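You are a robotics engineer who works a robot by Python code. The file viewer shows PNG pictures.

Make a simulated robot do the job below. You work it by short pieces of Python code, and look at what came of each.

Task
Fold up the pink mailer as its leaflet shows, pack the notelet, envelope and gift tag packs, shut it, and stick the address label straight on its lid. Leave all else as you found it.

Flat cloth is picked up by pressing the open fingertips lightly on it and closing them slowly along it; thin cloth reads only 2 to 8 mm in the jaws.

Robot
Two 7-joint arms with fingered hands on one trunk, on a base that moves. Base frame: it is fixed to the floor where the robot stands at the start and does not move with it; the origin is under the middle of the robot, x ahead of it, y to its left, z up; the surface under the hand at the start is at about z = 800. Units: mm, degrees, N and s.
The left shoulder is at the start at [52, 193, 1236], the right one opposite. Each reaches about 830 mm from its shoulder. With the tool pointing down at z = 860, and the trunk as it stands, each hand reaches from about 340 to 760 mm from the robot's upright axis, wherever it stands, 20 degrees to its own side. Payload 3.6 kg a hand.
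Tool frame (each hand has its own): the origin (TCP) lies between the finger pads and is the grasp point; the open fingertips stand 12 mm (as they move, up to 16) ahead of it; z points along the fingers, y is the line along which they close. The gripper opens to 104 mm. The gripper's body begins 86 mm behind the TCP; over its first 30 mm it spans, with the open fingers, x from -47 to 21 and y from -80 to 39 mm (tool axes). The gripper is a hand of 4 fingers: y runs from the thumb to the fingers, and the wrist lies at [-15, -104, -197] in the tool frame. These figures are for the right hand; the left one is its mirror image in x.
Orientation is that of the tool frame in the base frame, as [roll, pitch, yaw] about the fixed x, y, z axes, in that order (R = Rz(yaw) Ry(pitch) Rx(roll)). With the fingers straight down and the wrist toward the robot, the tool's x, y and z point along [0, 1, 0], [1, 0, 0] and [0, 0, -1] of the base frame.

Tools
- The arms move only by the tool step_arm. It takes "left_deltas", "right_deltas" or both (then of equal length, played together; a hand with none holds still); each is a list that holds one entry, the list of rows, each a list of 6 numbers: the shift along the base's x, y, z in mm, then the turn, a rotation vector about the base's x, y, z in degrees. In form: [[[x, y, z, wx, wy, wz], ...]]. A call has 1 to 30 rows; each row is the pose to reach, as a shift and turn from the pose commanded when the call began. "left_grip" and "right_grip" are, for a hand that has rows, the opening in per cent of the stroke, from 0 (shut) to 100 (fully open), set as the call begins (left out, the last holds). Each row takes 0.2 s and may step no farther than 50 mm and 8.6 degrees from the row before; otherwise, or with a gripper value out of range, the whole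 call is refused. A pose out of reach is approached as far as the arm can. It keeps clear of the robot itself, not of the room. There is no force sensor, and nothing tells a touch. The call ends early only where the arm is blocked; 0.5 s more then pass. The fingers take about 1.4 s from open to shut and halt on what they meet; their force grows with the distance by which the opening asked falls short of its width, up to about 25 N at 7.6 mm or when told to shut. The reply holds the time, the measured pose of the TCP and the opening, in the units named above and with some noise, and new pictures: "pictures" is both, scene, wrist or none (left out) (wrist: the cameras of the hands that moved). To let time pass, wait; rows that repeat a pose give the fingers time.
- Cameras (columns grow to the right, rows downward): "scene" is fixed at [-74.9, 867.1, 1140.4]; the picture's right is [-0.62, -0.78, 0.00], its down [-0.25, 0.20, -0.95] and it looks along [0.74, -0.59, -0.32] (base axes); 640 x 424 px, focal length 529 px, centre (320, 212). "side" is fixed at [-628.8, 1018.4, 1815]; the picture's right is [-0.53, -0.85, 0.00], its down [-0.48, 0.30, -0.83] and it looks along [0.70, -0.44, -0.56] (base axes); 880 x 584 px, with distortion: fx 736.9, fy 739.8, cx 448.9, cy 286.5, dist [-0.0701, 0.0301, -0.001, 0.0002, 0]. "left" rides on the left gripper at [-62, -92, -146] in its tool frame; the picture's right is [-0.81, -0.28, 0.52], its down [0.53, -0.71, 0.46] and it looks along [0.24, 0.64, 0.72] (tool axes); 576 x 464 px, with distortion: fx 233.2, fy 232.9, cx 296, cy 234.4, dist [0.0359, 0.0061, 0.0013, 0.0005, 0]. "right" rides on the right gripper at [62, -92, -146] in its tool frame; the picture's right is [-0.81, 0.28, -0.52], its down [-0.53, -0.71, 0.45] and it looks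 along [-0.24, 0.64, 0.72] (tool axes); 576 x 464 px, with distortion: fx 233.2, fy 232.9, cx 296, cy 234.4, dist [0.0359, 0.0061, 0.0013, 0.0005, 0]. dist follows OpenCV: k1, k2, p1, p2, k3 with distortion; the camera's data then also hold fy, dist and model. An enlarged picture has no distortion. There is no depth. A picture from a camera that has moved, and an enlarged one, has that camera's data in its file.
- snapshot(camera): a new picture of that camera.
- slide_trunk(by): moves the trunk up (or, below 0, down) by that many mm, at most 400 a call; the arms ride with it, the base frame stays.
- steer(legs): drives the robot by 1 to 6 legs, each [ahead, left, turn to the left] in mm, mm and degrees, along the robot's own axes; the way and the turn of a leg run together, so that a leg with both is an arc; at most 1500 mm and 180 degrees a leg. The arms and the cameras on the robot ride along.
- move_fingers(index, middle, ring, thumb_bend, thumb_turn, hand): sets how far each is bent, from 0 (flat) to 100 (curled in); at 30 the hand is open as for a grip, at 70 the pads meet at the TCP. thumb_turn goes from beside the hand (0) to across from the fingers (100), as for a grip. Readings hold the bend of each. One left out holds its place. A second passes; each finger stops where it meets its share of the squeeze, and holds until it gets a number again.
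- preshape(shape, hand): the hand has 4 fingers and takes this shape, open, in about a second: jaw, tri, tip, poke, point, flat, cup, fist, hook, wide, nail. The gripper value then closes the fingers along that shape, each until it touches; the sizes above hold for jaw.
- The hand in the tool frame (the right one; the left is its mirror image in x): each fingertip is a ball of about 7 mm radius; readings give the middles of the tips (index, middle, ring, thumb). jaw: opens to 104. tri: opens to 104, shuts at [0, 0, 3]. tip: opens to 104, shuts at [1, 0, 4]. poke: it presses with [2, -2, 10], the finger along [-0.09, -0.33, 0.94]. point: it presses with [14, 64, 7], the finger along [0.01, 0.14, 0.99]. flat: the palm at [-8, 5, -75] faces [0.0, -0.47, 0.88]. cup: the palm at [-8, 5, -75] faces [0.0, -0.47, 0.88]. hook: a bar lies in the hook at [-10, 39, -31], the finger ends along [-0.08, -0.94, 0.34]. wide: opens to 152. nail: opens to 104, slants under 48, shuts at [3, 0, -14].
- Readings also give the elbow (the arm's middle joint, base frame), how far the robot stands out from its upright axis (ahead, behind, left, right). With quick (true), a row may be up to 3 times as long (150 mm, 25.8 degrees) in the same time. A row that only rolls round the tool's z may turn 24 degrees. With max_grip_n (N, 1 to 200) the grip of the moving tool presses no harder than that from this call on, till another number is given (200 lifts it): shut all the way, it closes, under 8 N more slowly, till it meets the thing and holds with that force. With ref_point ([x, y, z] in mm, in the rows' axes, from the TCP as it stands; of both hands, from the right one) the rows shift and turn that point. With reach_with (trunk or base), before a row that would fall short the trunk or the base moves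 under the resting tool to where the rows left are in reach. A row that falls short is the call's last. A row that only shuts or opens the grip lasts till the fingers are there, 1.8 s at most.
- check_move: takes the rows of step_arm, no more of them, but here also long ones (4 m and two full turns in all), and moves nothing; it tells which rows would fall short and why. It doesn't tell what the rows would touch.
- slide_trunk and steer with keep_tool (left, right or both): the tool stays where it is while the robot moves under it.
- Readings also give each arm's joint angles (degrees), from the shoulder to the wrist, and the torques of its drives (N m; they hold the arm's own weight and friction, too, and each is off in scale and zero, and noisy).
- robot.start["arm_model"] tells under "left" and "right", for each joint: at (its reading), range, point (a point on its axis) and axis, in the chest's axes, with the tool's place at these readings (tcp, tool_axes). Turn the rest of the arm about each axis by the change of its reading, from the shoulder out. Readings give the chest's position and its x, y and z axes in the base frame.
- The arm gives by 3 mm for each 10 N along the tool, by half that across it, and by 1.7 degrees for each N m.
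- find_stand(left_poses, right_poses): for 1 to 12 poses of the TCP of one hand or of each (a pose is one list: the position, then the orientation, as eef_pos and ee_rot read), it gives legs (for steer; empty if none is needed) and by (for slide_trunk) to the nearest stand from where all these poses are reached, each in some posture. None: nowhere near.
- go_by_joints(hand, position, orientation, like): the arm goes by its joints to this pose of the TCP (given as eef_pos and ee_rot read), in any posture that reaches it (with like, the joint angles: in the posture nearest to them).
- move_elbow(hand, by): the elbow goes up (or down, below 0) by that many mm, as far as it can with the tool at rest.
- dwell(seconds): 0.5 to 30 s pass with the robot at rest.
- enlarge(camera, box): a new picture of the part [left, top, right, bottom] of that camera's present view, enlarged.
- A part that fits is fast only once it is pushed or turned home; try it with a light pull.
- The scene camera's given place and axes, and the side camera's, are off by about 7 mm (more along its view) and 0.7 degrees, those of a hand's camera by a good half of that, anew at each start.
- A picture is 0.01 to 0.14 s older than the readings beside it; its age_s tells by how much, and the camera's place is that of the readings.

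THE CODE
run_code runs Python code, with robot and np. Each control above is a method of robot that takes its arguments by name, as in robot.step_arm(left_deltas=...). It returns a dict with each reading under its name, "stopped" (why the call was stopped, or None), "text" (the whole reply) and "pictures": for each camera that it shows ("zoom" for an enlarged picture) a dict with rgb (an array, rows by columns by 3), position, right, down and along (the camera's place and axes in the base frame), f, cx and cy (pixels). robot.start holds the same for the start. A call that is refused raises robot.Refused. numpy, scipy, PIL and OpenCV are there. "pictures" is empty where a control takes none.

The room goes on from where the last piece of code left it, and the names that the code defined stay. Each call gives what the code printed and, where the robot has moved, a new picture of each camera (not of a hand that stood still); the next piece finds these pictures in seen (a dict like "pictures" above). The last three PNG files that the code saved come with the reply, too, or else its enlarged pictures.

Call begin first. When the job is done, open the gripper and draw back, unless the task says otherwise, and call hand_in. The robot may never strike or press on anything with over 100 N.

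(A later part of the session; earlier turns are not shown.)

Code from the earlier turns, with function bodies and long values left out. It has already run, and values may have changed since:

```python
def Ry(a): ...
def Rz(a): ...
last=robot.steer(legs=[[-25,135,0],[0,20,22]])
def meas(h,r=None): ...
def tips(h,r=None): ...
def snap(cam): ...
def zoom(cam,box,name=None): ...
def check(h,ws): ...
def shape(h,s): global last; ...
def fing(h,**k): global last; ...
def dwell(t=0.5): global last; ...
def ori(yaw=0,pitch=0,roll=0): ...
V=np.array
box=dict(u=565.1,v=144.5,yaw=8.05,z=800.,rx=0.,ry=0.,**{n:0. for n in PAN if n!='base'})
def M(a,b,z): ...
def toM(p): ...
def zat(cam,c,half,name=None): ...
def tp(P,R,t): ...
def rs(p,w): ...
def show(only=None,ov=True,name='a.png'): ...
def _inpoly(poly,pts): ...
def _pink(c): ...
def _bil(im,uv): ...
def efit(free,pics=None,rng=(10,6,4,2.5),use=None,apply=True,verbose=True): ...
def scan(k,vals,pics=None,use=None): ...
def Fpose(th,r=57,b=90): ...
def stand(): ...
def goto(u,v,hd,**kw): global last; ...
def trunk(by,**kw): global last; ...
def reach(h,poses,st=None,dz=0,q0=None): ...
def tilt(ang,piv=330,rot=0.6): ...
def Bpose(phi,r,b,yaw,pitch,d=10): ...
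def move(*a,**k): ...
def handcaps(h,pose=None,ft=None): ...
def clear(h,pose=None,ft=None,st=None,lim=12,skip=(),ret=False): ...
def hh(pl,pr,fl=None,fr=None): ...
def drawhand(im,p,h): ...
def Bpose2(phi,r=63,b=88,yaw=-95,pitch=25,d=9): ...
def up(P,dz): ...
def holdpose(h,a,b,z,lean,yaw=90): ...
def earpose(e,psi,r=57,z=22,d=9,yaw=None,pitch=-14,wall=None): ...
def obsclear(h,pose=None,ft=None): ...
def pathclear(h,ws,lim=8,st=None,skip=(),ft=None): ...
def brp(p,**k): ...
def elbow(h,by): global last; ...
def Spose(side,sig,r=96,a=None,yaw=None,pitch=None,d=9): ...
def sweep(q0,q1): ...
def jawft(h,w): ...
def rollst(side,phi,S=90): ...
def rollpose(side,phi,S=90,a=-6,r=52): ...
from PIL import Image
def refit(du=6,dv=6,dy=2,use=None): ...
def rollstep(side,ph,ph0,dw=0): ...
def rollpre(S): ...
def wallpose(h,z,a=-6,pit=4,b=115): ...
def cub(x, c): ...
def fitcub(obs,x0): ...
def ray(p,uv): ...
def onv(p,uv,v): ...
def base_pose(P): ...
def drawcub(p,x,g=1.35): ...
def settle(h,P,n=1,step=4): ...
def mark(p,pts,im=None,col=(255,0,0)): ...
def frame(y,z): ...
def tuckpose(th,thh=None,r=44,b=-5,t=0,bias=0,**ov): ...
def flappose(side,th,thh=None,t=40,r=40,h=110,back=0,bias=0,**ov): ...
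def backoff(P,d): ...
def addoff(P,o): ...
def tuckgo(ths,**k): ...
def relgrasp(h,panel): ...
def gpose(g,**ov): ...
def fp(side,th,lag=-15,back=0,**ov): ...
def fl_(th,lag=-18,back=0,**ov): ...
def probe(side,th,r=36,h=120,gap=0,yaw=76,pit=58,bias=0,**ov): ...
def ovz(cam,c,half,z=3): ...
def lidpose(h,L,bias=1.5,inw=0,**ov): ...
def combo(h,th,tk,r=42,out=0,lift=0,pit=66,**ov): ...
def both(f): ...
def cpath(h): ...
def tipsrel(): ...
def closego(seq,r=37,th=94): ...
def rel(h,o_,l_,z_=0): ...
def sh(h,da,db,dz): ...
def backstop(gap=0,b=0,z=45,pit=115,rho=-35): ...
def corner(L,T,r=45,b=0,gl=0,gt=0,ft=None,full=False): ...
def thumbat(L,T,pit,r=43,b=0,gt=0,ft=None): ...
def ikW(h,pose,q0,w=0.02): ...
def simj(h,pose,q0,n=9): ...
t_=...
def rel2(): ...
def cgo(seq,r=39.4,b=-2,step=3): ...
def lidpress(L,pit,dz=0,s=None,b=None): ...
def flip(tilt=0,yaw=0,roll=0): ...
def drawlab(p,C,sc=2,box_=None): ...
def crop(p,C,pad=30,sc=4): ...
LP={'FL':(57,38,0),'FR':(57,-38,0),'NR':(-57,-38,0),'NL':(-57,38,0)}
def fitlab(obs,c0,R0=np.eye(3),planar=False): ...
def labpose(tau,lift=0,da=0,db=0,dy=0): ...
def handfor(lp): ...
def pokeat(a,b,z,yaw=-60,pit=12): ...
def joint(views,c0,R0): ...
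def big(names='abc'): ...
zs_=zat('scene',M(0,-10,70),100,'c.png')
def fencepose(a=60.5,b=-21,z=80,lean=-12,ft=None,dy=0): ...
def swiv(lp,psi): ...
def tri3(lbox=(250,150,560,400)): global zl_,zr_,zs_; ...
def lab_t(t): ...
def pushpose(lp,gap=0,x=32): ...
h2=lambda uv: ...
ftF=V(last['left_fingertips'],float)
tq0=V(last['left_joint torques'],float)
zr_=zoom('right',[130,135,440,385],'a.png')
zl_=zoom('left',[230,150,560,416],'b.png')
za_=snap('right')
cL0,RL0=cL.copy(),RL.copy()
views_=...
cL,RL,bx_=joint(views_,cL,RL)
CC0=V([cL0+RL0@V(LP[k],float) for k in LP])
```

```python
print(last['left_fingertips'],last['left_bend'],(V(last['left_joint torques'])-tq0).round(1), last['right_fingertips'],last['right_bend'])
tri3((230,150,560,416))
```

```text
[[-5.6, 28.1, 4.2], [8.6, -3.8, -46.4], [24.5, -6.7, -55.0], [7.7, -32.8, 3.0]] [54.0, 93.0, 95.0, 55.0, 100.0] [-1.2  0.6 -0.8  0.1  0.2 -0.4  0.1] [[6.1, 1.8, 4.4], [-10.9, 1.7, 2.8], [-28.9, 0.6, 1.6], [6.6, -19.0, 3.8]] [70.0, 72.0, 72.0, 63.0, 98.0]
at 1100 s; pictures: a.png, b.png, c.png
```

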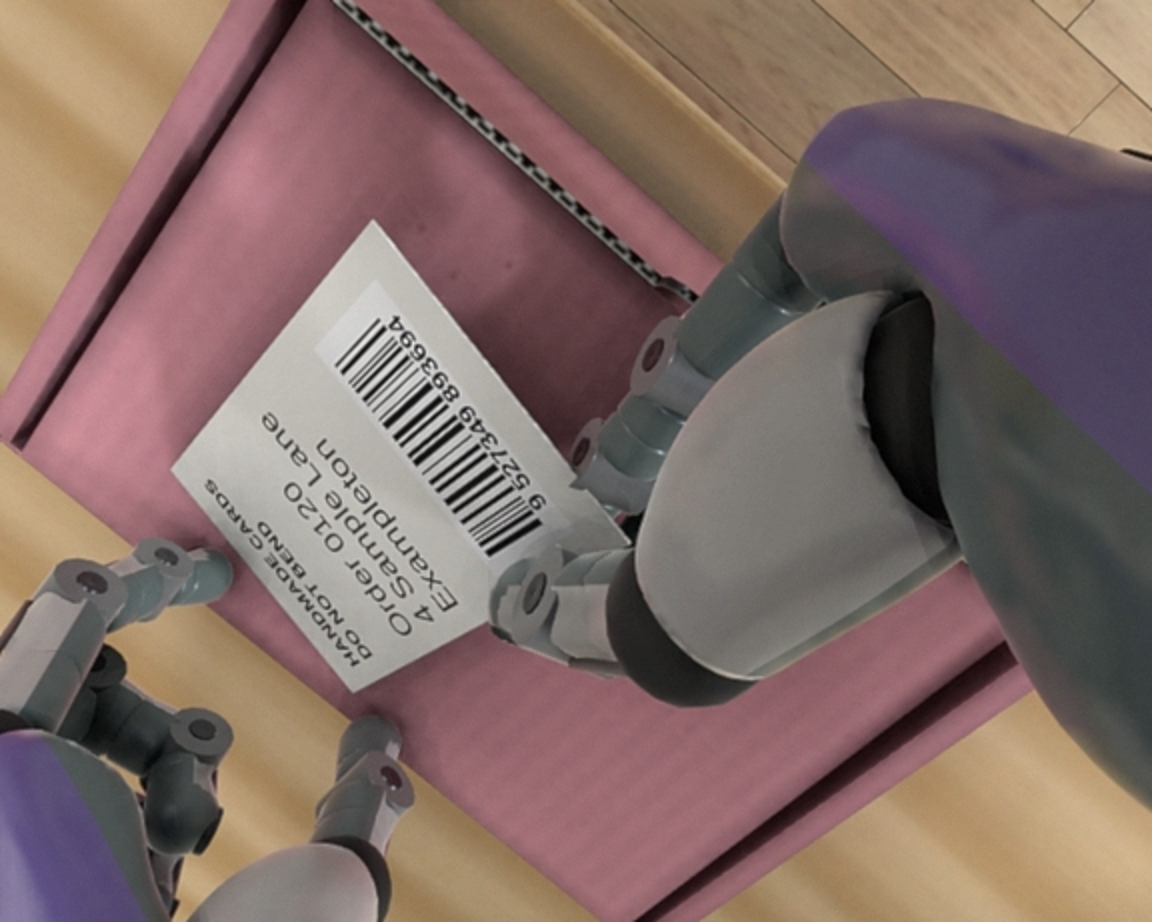

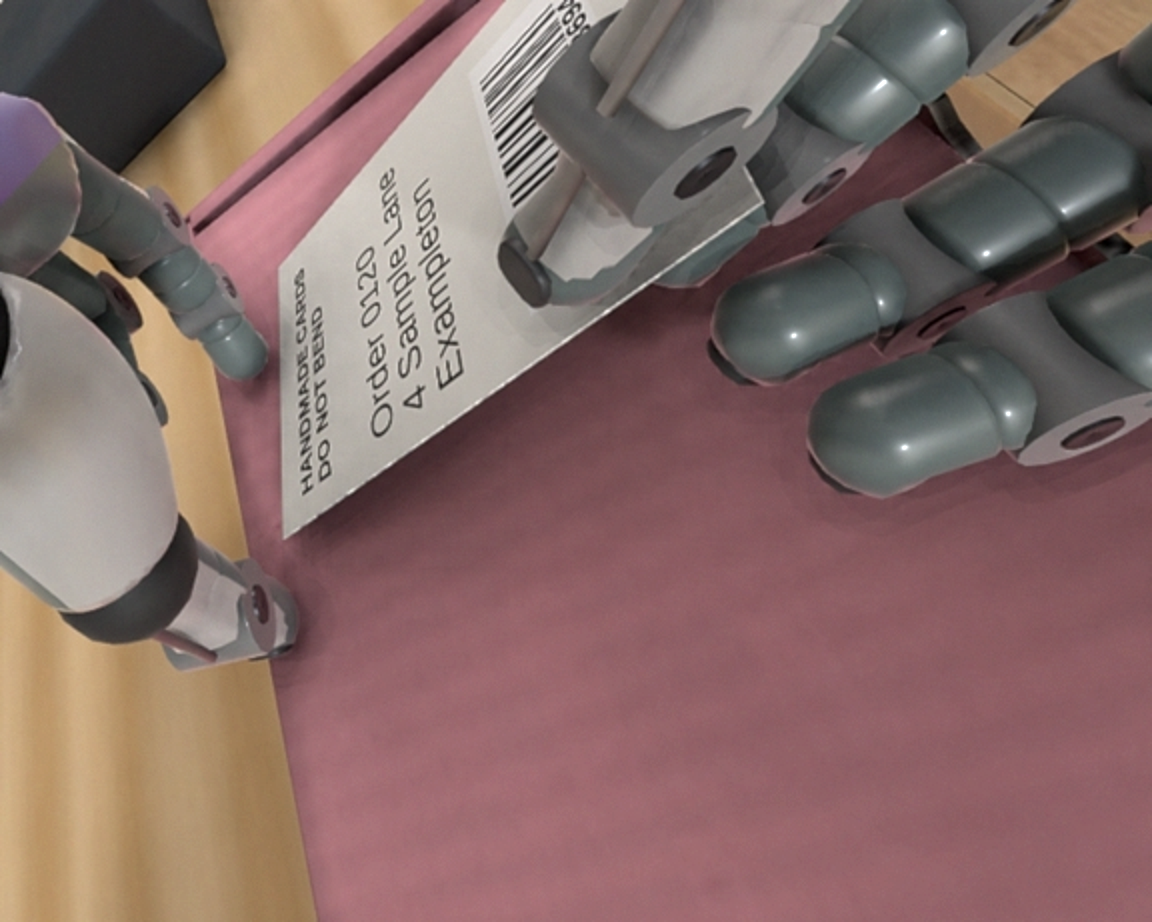

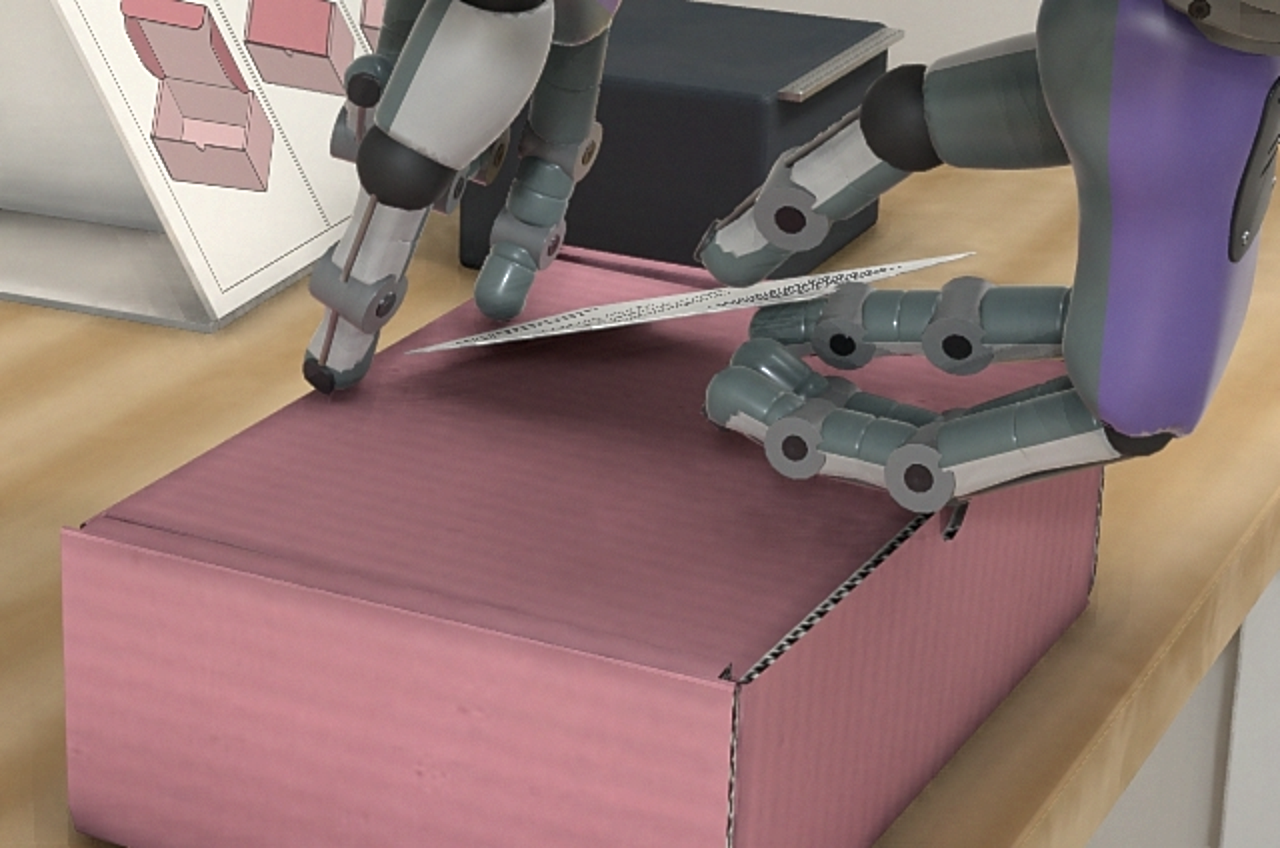

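```python
move(left=[sh('left',3,0,8),sh('left',25,10,60)],step=12,hold=0)
shape('left','poke'); dwell(1.2); ftP=V(last['left_fingertips'],float); print(ftP[0])
def poke2(a,b,z,yaw=-75,pit=10,lean=0):
    R=Rz(box['yaw'])@Ry(lean)@ori(yaw,pit,0); return (M(a,b,z)-R@ftP[0],R)
for yaw_,pit_,lean_ in[(-75,10,0),(-85,10,0),(-75,10,10),(-85,15,8)]:
    P_=poke2(20,-80,85,yaw_,pit_,lean_); Q_=poke2(22,-64,85,yaw_,pit_,lean_); print(yaw_,pit_,lean_,hh(P_,meas('right')),hh(Q_,meas('right')),check('left',[P_])[:40])
zr_=zoom('right',[110,105,450,400],'a.png'); zl_=zoom('left',[250,120,576,430],'b.png'); zs_=zat('scene',M(0,-10,70),100,'c.png'); big()
```

```text
left at [623.6 156.9 946. ] err [ 1.9  1.7 -0.6] [-0.  -0.1  0.1] w 44.1 J [ 98  24 -86  66 106 -50 -60]
left poke [71.0, 93.0, 95.0, 100.0, 100.0] [[-2.8, -1.6, 3.6], [8.6, -3.8, -46.4], [24.5, -6.7, -55.0], [-5.8, -4.3, -39.8]]
[-3.   1.4  2.8]
-75 10 0 ('cam', 'flange', 13) ('cam', 'flange', 14) every row is in reach
left fingertips at
-85 10 0 ('cam', 'flange', 32) ('t1', 't3', 33) every row is in reach
left fingertips at
-75 10 10 ('cam', 'flange', 40) ('t1', 't3', 34) every row is in reach
left fingertips at
-85 15 8 ('t1', 't3', 41) ('t1', 't3', 36) every row is in reach
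left fingertips at
at 1104 s; pictures: scene, left, side, a.png, b.png, c.png
```

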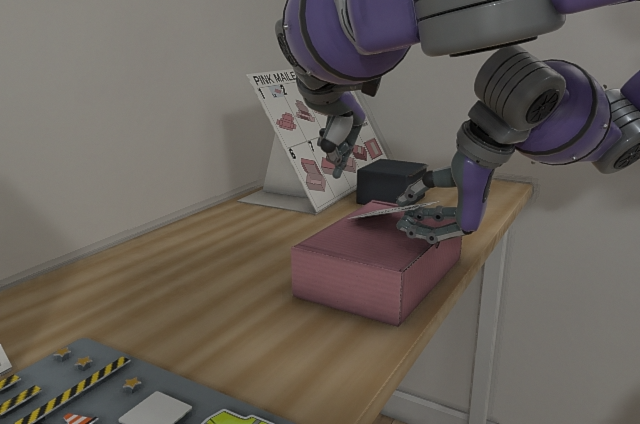

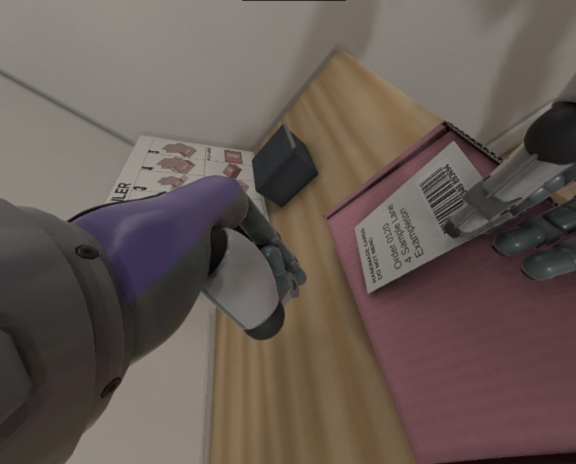

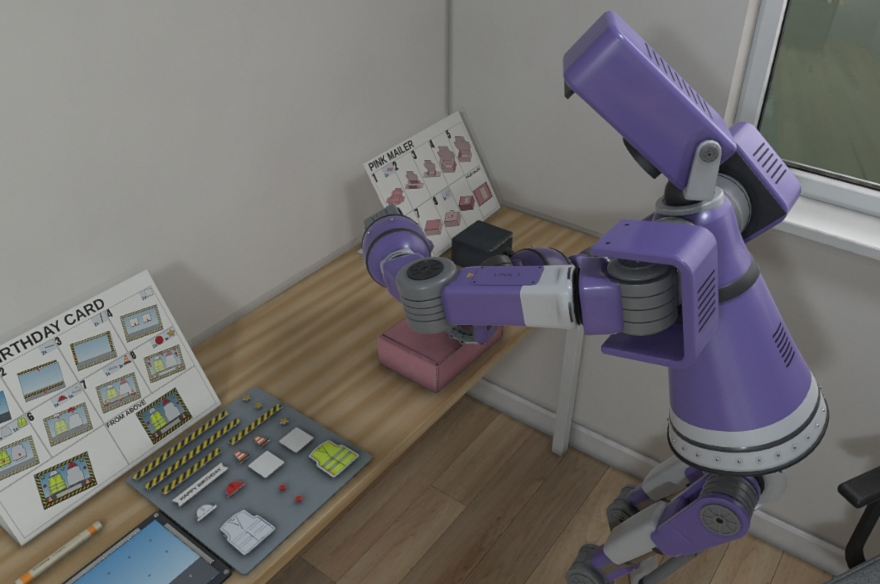

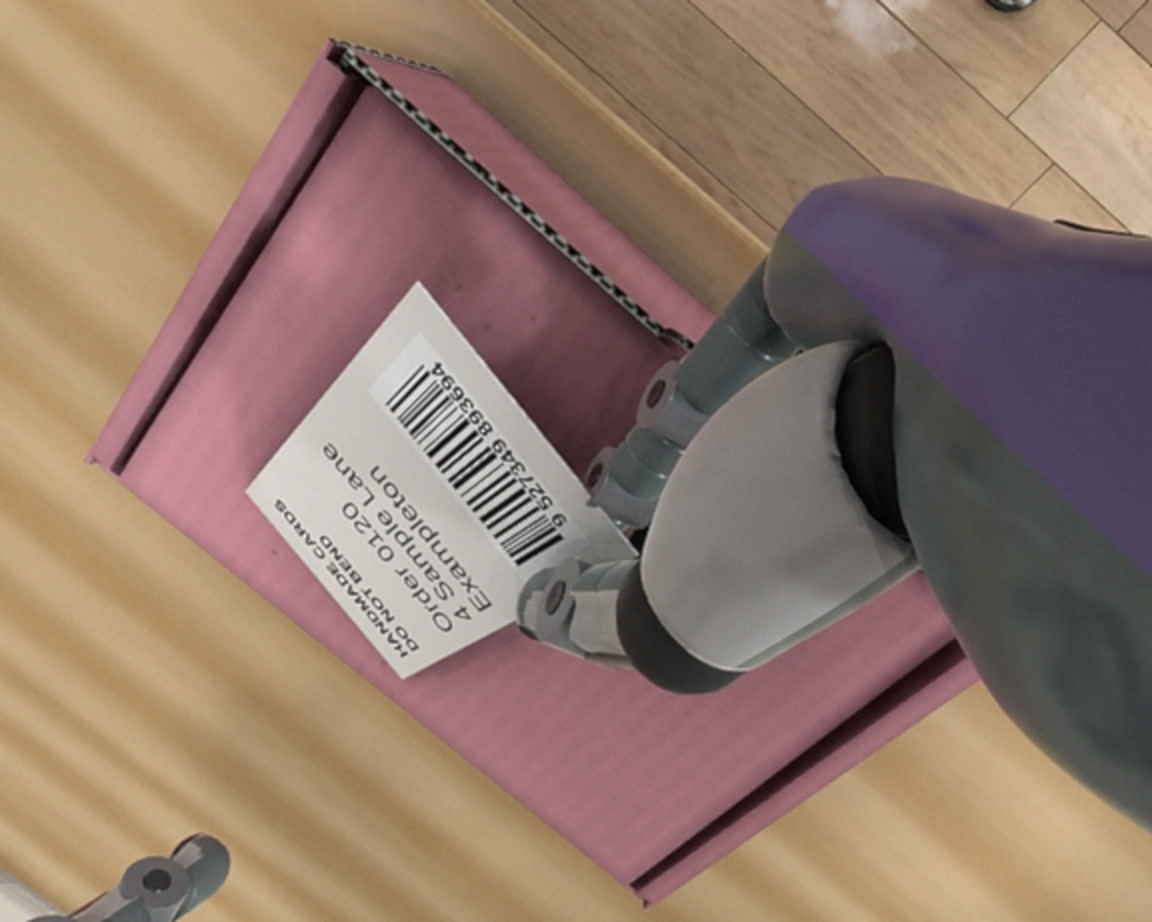

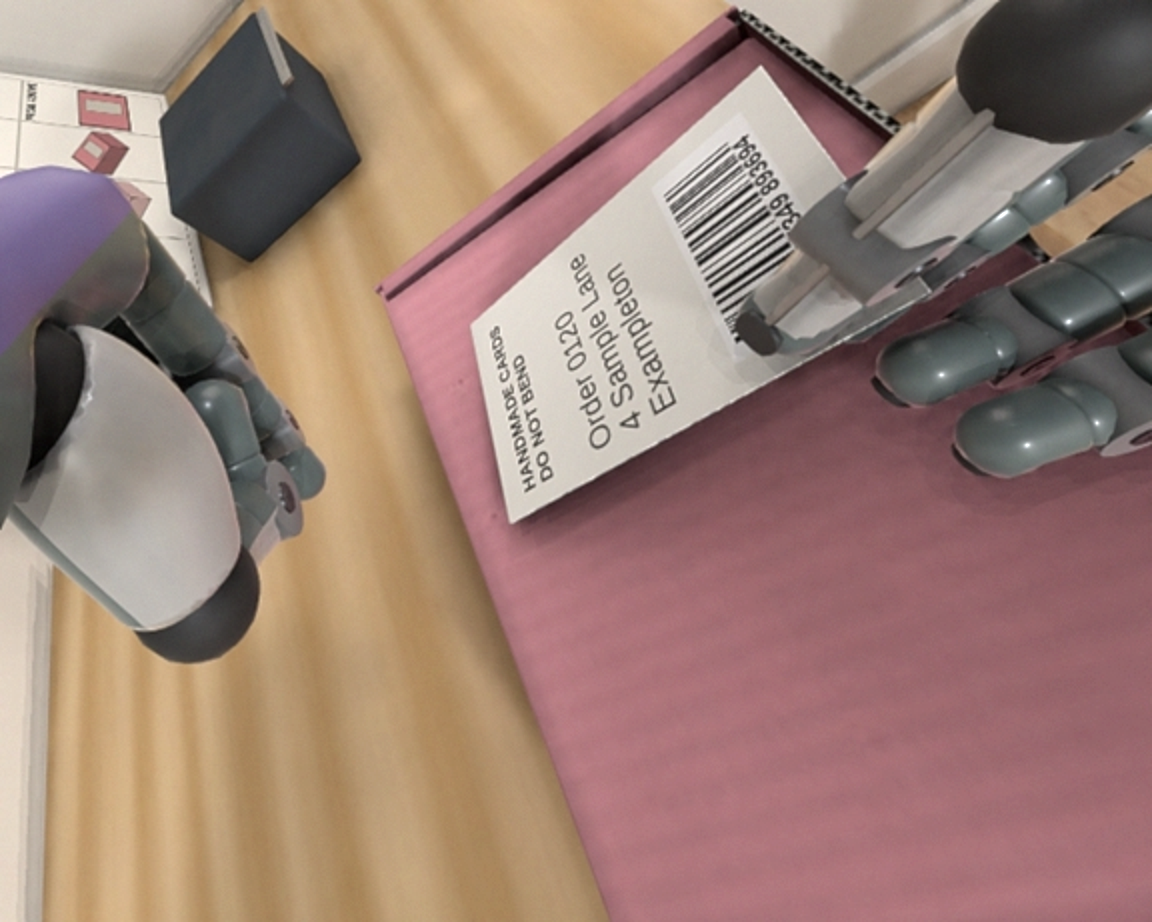

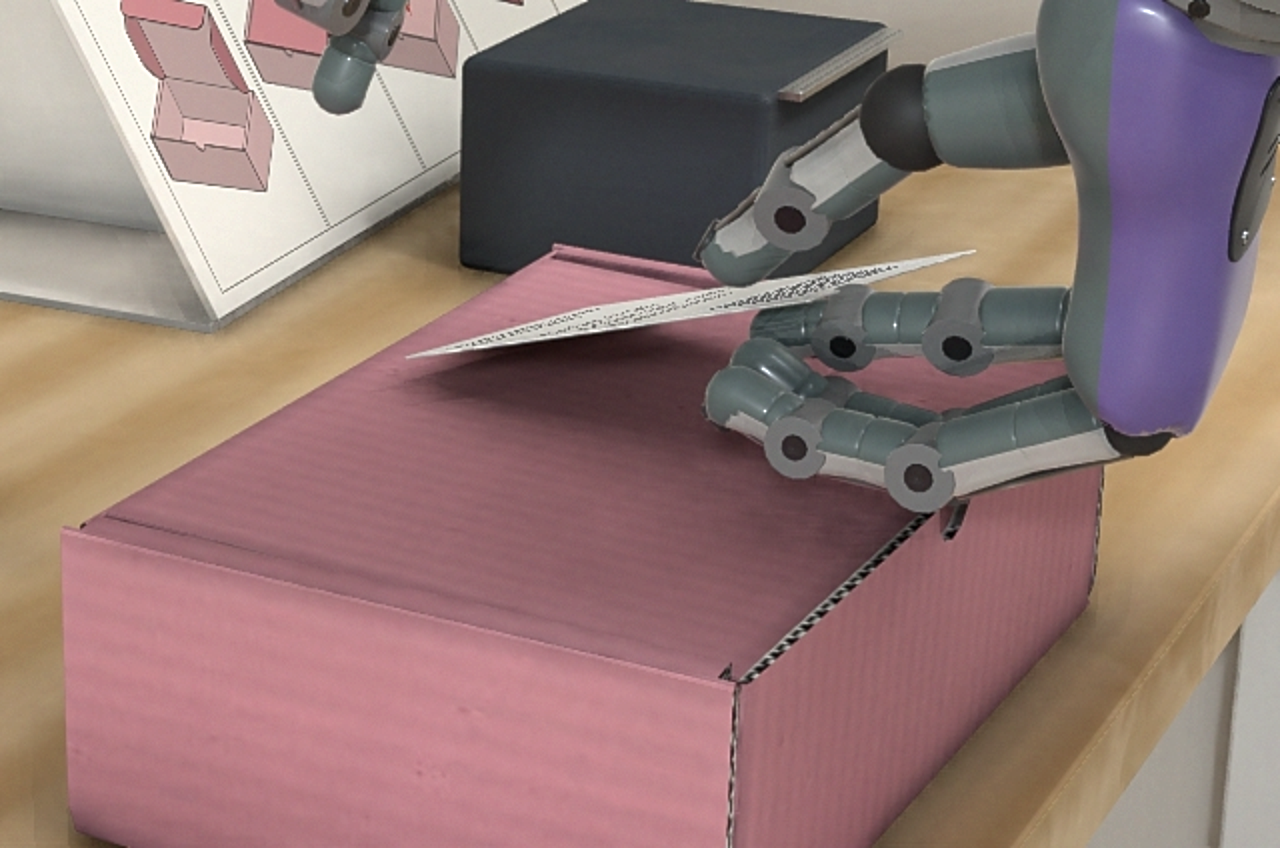

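```python
views_=[(zr_,2,dict(NR=(419,280),FR=(246,491),FL=(404,680),BR=(87,460),BL=(646,908),FRb=(330,39))),
        (zl_,2,dict(NL=(929,290),FR=(470,323),FL=(510,524),NR=(762,66),BR=(376,290),FRb=(735,7))),
        (zs_,2,dict(BL=(61,529),FLb=(736,686),BR=(556,244),FL=(404,357),NR=(977,250)))]
cL,RL,bx_=joint(views_,cL,RL); print(bx_); box.update(bx_)
print('tips in label frame',((tips('right')-cL)@RL).round(1), toM(tips('right')).round(1))
Hr=sh('right',0,-24,0)
for yaw_,pit_,lean_ in[(-85,15,10),(-85,15,20),(-95,10,15),(-95,20,20),(-100,15,10)]:
    P_=poke2(-5,-67,92,yaw_,pit_,lean_); print(yaw_,pit_,lean_,hh(P_,meas('right')),hh(P_,Hr),check('left',[P_])[:60].replace('\n',' '))
```

```text
res mm [-0.1  0.1 -0.   0.1 -0.2 -0.2 -0.   0.1  0.1 -0.   0.2 -0.1  0.3  0.2  0.3  0.8  0.1 -0.4 -0.1  0.1 -0.5 -0.4 -0.1 -0.   0.3 -0.1 -0.2  0.2 -0.2
  0.2  0.1 -0.2 -0.  -0.1]
box d [-1.1  0.1 -0.2 -0.  -1.6  0.2] cams [ 0.1  0.1  0.1 -0.   0.2 -0.3  0.2  0.1 -0.   0.2 -0.8  0.3 -0.1  0.1  0.  -0.1  0.5  0.2]
{'FL': [58.6, 2.0, 80.7], 'FR': [46.5, -72.7, 73.9], 'NR': [-60.7, -58.6, 110.0], 'NL': [-48.6, 16.1, 116.8]} rpy [ 5.4 18.5 -7.5]
{'u': 537.6358863179674, 'v': 167.7898214918694, 'yaw': -2.2389970974484292}
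tips in label frame [[-42.6  26.5  -7.4]
 [-45.1  42.1 -12.5]
 [-48.4  59.2 -17.4]
 [-39.6  33.2  12.5]] [[-39.    4.  104.2]
 [-40.5  20.3 101.6]
 [-42.3  38.2  99.5]
 [-29.3   7.5 122.7]]
-85 15 10 ('t1', 't3', 16) ('t2', 't3', 10) every row is in reach left fingertips at the last pose, as n
-85 15 20 ('t1', 't3', 22) ('t2', 't3', 16) every row is in reach left fingertips at the last pose, as n
-95 10 15 ('t1', 't3', 30) ('t2', 't3', 21) every row is in reach left fingertips at the last pose, as n
-95 20 20 ('t1', 't3', 26) ('t2', 't3', 20) every row is in reach left fingertips at the last pose, as n
-100 15 10 ('t1', 't3', 28) ('t2', 't3', 20) every row is in reach left fingertips at the last pose, as n
at 1104 s; pictures: scene, side
```

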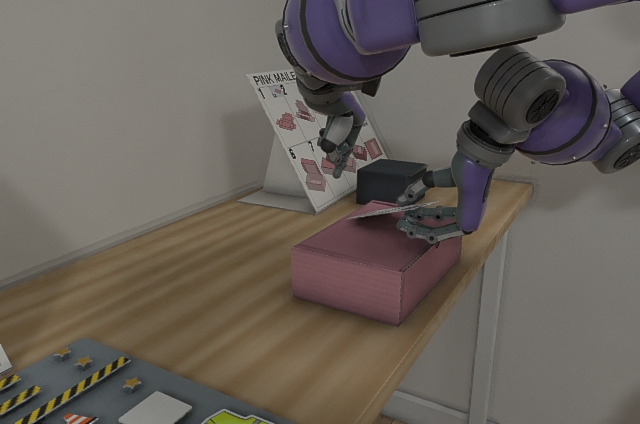

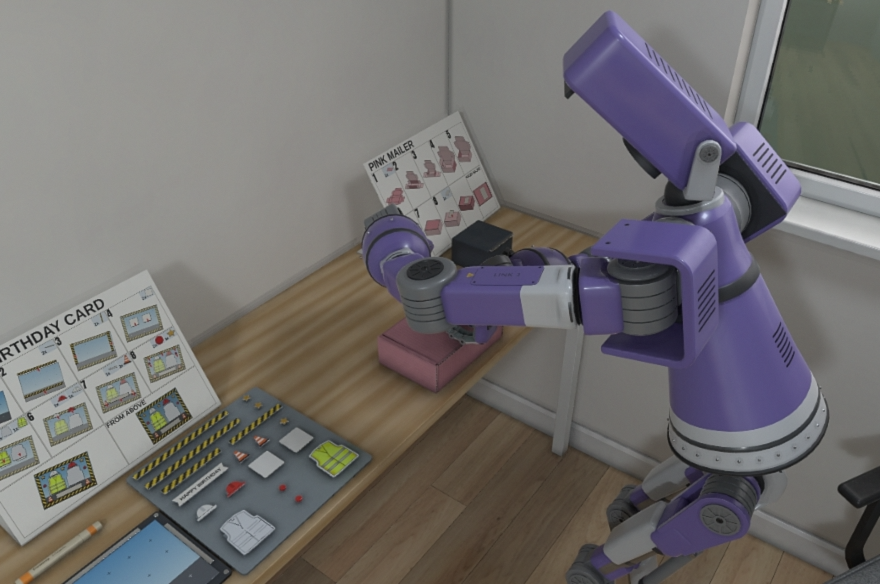

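```python
def stop(a,b,z): return poke2(a,b,z,-95,12,15)
X_=toM(cL+RL@V([0,-45,0])); print(X_)
ws=[stop(50,-60,150),stop(5,-84,135),stop(X_[0]-1,X_[1]-9,X_[2]+12),stop(X_[0]-1,X_[1]-6,X_[2]+1.5)]
print([hh(P_,meas('right')) for P_ in ws],check('left',ws)[:30])
move(left=ws,step=12,ast=6,hold=2); t_=toM(tips('left')[0]); print(t_.round(1))
move(left=[sh('left',X_[0]-t_[0]+1,-66.3-t_[1],X_[2]-t_[2]+0.5)],step=2,hold=3); print(toM(tips('left')[0]).round(1))
def tri4(lbox=(250,120,576,430)):
    global zr_,zl_,zs_
    zr_=zoom('right',[110,105,450,400],'a.png'); zl_=zoom('left',list(lbox),'b.png'); zs_=zat('scene',M(0,-10,70),100,'c.png'); big()
tri4((200,160,576,463))
```

```text
[ -8.2 -72.6  91.4]
[('i3', 't3', 93), ('t1', 't2', 64), ('t1', 't3', 38), ('t1', 't3', 32)] left hand would fall short: ro
!! None [('left hand out of reach, approached as far as the arm can', 'row 6 (row 6: the arm is stretched; short by 7.0 mm and 4.0 degrees)')]
left at [593.  112.8 952.1] err [0. 0. 0.] [0. 0. 0.] w 0.1 J [ 98  -6 -78   6 125 -85 -86]
Traceback (most recent call last):
  File "code231", line 5, in <module>
    move(left=ws,step=12,ast=6,hold=2); t_=toM(tips('left')[0]); print(t_.round(1))
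    ~~~~^^^^^^^^^^^^^^^^^^^^^^^^^^^^^^
  File "code39", line 5, in move
    if not ok and not soft: raise RuntimeError('move fell short')
                            ^^^^^^^^^^^^^^^^^^^^^^^^^^^^^^^^^^^^^
RuntimeError: move fell short
at 1106 s; pictures: scene, left, side
```

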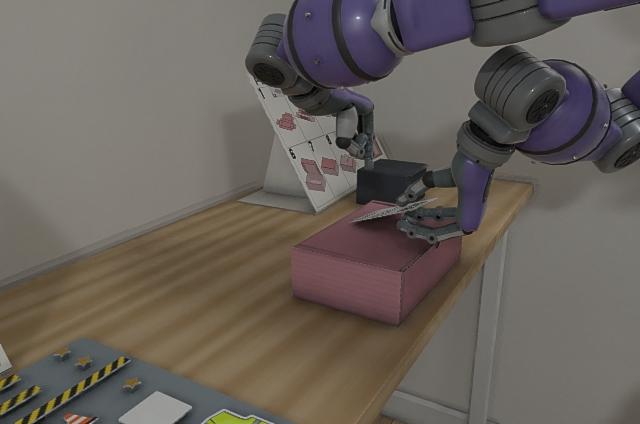

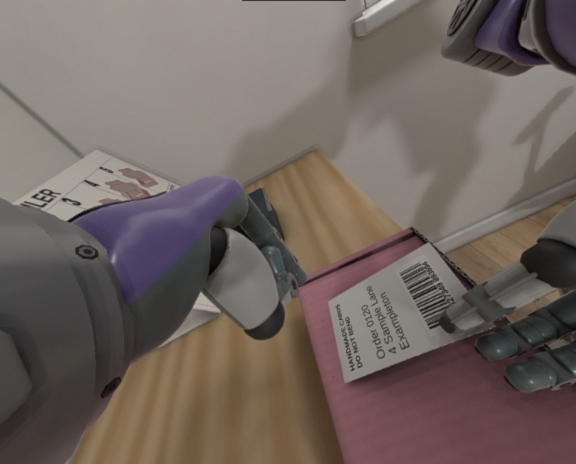

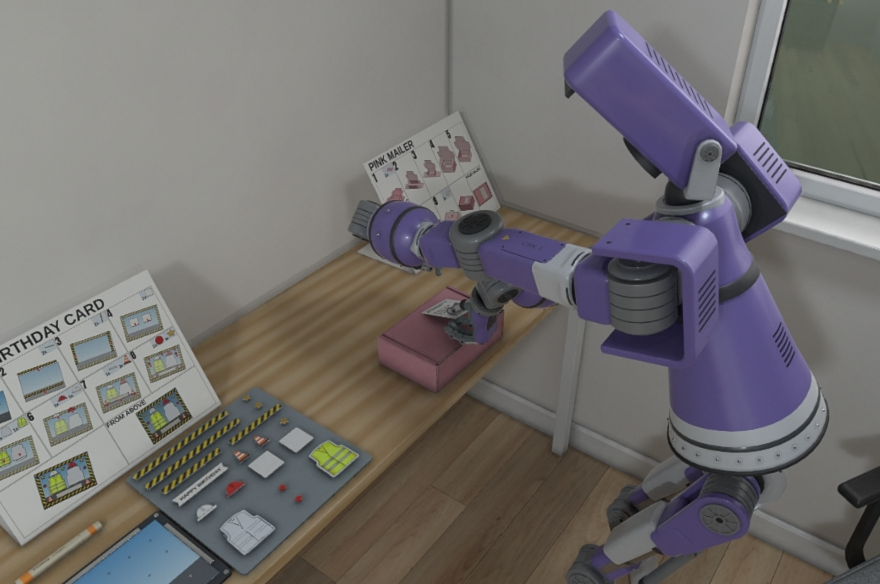

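```python
ws=[stop(10,-78,140),stop(X_[0]-1,X_[1]-9,X_[2]+14),stop(X_[0]-1,X_[1]-6,X_[2]+1.5)]
print(check('left',ws)); reach('left',ws[-1:])
zr_=zoom('right',[110,105,450,400],'a.png'); zl_=zoom('left',[250,180,576,463],'b.png'); zs_=zat('scene',M(0,-10,70),100,'c.png'); big()
```

```text
every row is in reach
left fingertips at the last pose, as now bent (base frame): [[452.0, 284.0, 891.0], [471.0, 306.0, 933.0], [486.0, 315.0, 936.0], [456.0, 299.0, 932.0]]
left tcp [529.1  91.2 894.4] err 0.0 [ 88  11 -81  46 124 -70 -71] elbow [ 362.   370.  1122.5] wrist [ 605.4  229.6 1052.7]
at 1106 s; pictures: scene, side, a.png, b.png, c.png
```

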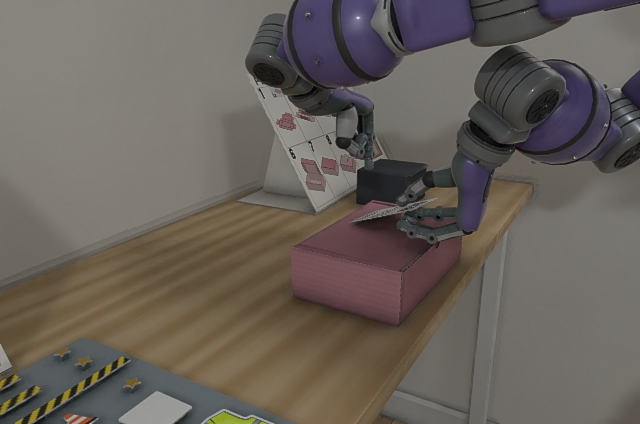

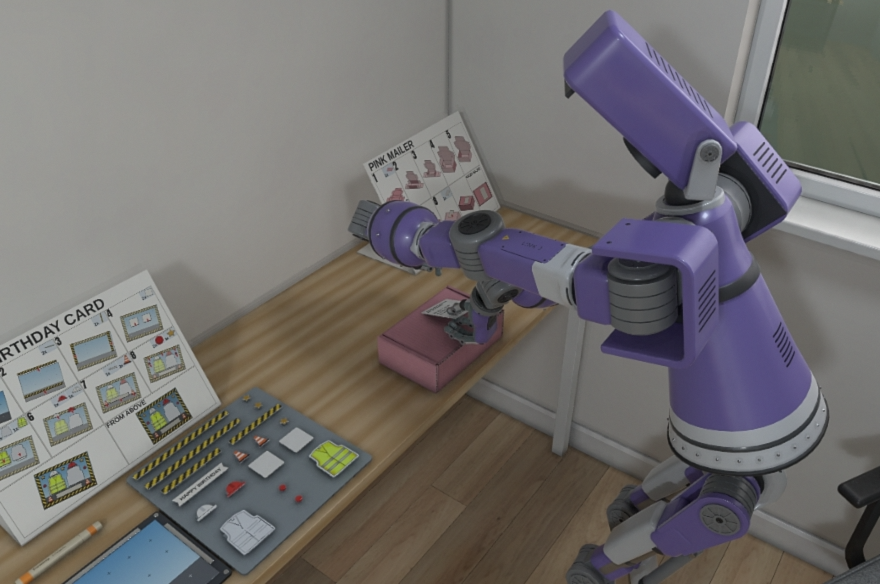

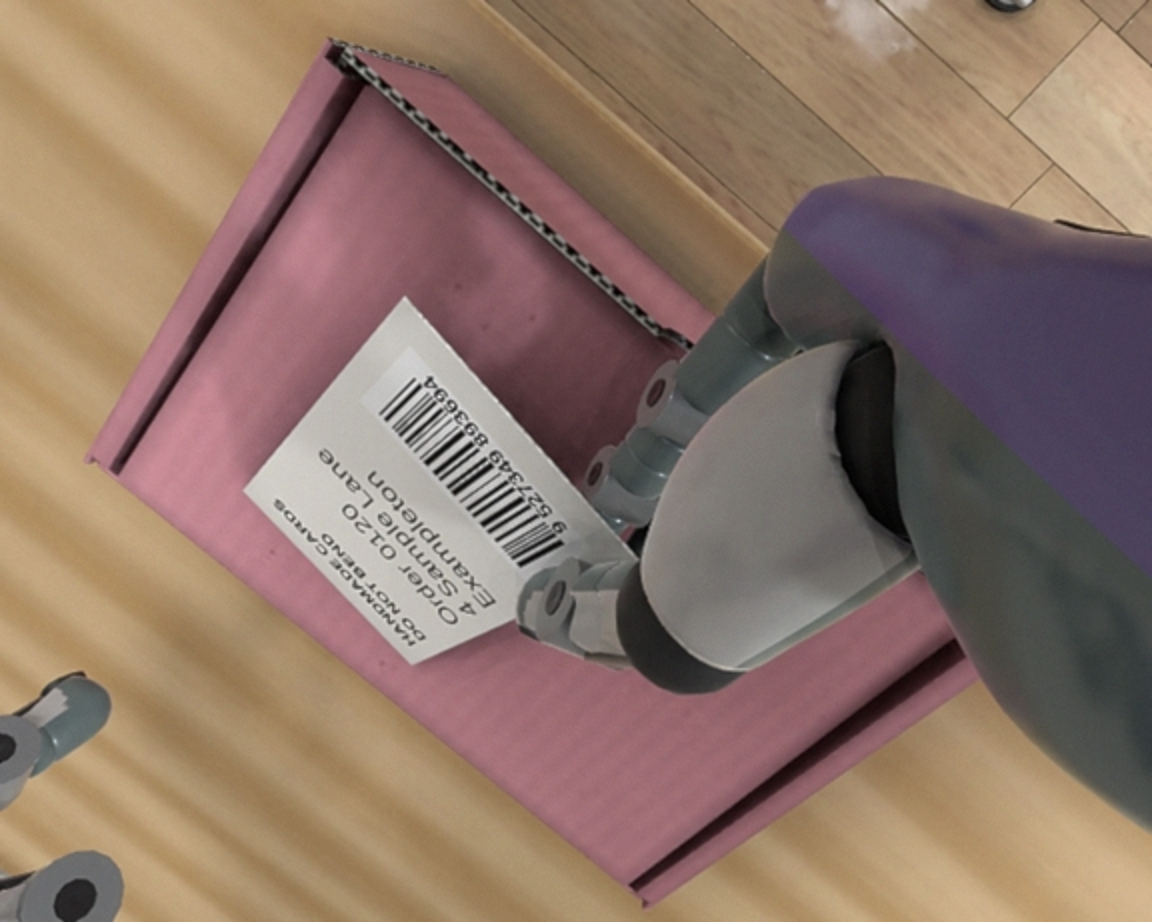

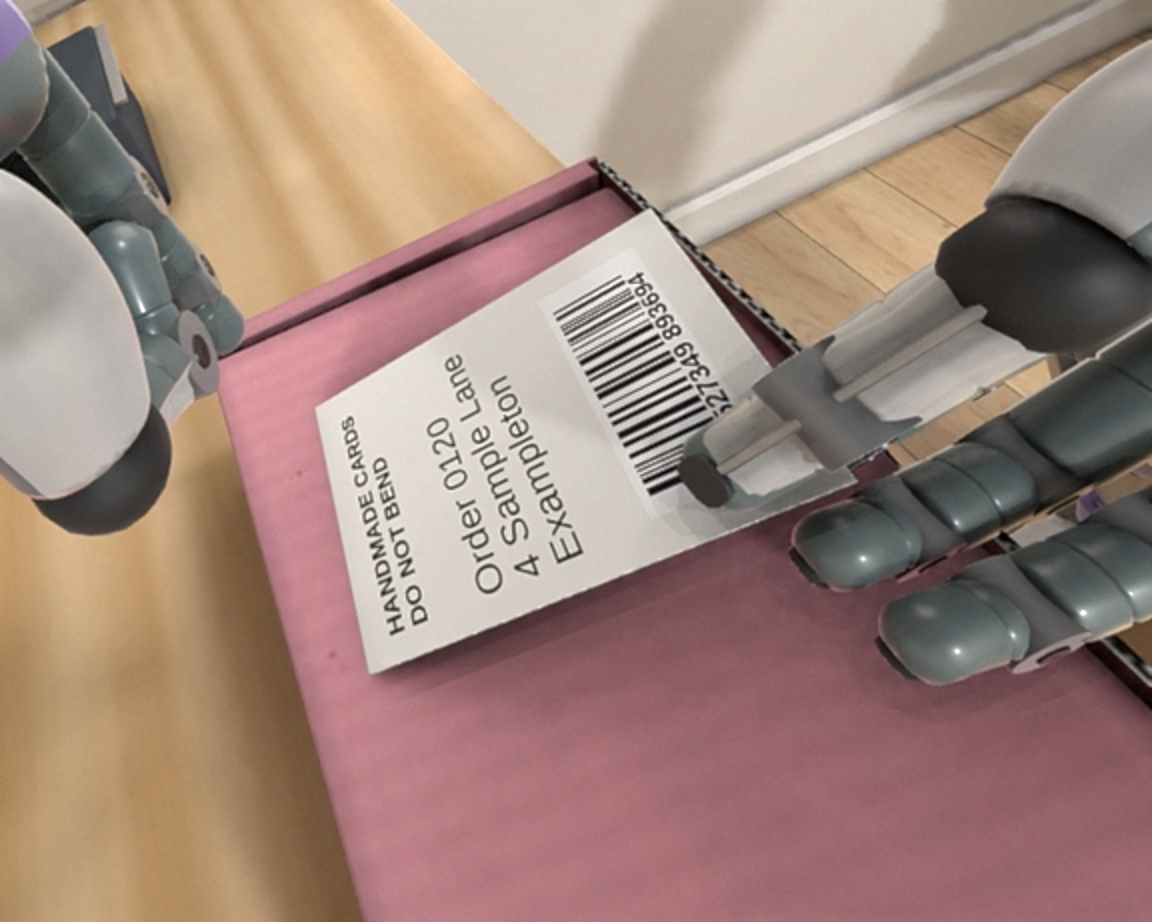

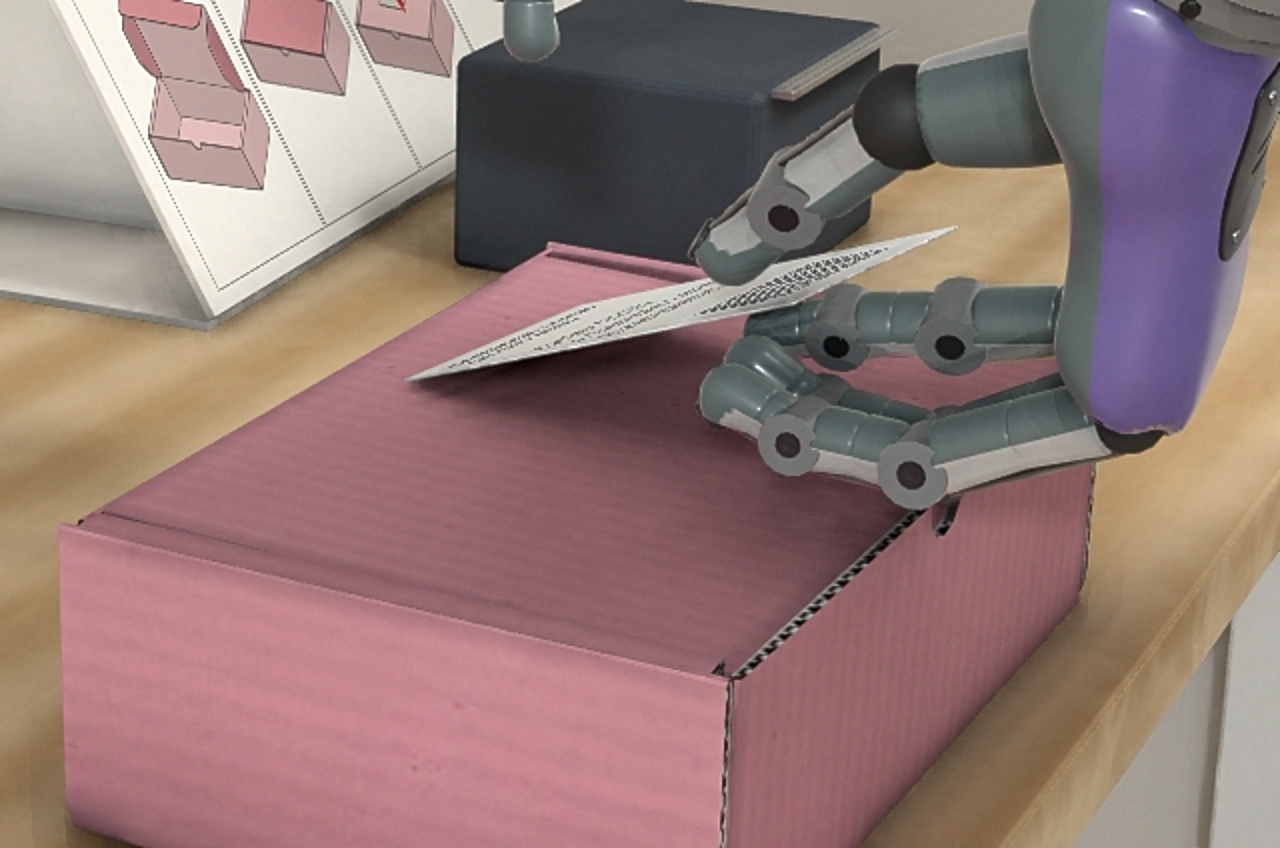

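```python
views_=[(zr_,2,dict(NR=(405,295),FR=(244,491),FL=(412,665),BR=(85,460),BL=(646,908),FRb=(329,39))),
        (zl_,2,dict(NL=(857,482),FR=(314,408),FL=(369,673),NR=(652,209),FRb=(596,157))),
        (zs_,2,dict(BL=(59,526),FLb=(730,682),BR=(549,243),FL=(404,381),NR=(959,226)))]
cL,RL,bx_=joint(views_,cL,RL); print(bx_)
print('tips in label frame',((tips('right')-cL)@RL).round(1))
X_=toM(cL+RL@V([0,-45,0])); print(X_)
ws=[stop(10,-78,140),stop(X_[0]-1,X_[1]-9,X_[2]+14),stop(X_[0]-1,X_[1]-6,X_[2]+1.0)]
move(left=ws,step=10,ast=5,hold=2); t_=toM(tips('left')[0]); print(t_.round(1))
move(left=[sh('left',X_[0]-t_[0]+0.5,-66.3-t_[1],X_[2]-t_[2]-0.5)],step=2,hold=3); print(toM(tips('left')[0]).round(1))
tri4((230,182,576,463))
```

```text
res mm [-0.1  0.1 -0.1 -0.1  0.2 -0.2  0.   0.2 -0.1  0.1  0.  -0.1  0.1 -0.   0.2 -0.2 -0.   0.2 -0.1  0.  -0.1 -0.1  0.1  0.1 -0.1  0.2  0.1 -0.1 -0.3
 -0.3  0.1  0.1]
box d [ 0.5  0.7  0.1  0.1 -1.2 -0.4] cams [-0.   0.  -0.  -0.3  0.2 -0.4  0.1 -0.2 -0.1  0.4  0.3 -0.7 -0.1  0.2  0.  -0.1 -0.5  0.7]
{'FL': [57.9, 1.9, 73.5], 'FR': [46.7, -73.3, 73.2], 'NR': [-58.5, -57.7, 114.5], 'NL': [-47.2, 17.4, 114.8]} rpy [ 0.2 21.2 -8.4]
{'u': 538.1522656163203, 'v': 168.44060859019928, 'yaw': -2.148203983777986}
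tips in label frame [[-44.3  25.7  -6.6]
 [-46.9  41.6 -10.4]
 [-50.3  59.  -14.1]
 [-42.4  30.7  14. ]]
[ -6.3 -71.8  93.8]
left at [530.7  92.8 893.5] err [-0.3  0.9 -2.9] [ 0.6 -0.1 -0. ] w 0.1 J [ 88  10 -78  45 121 -72 -70]
[ -7.7 -76.9  91.9]
left at [532.6 103.9 897.2] err [-0.6  1.4 -0.5] [ 0.6 -0.1 -0. ] w 0.1 J [ 88  11 -77  46 121 -72 -70]
[ -6.2 -65.7  95.6]
Traceback (most recent call last):
  File "code233", line 10, in <module>
    tri4((230,182,576,463))
    ^^^^
NameError: name 'tri4' is not defined
at 1111 s; pictures: scene, left, side
```

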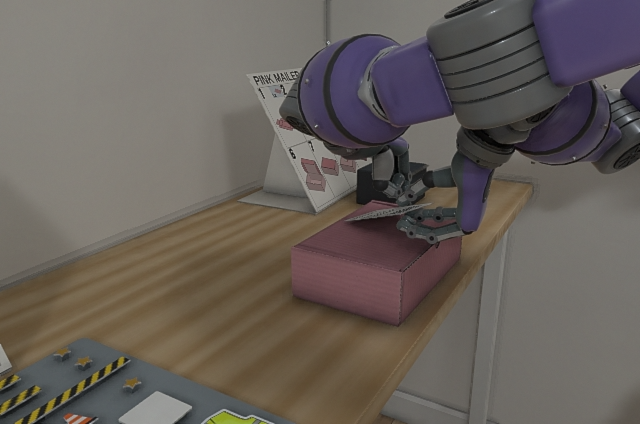

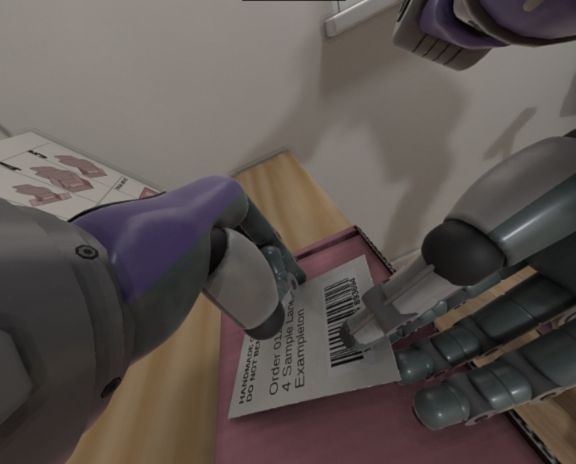

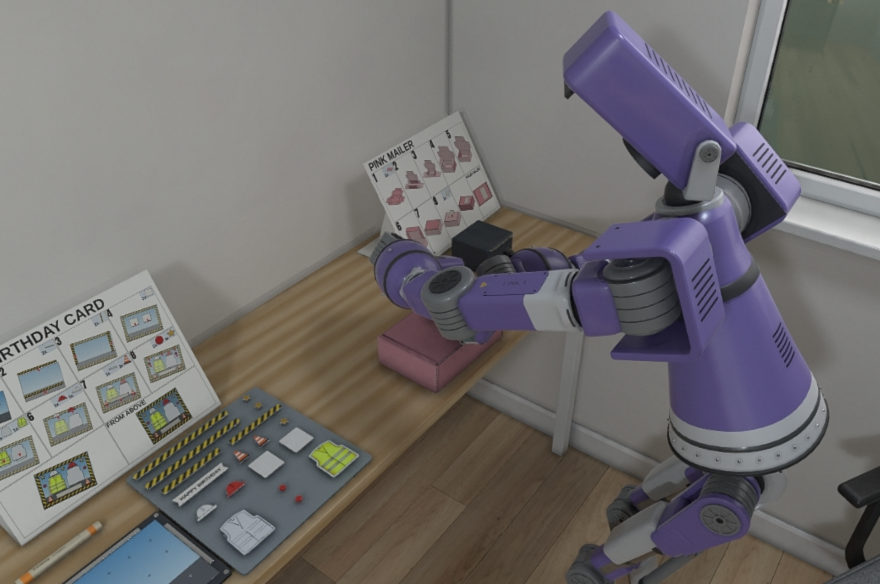

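```python
def tri4(lbox=(200,182,550,463)):
    global zr_,zl_,zs_
    zr_=zoom('right',[110,105,450,400],'a.png'); zl_=zoom('left',list(lbox),'b.png'); zs_=zat('scene',M(0,-10,70),100,'c.png'); big()
tri4()
```

```text
at 1111 s; pictures: a.png, b.png, c.png
```

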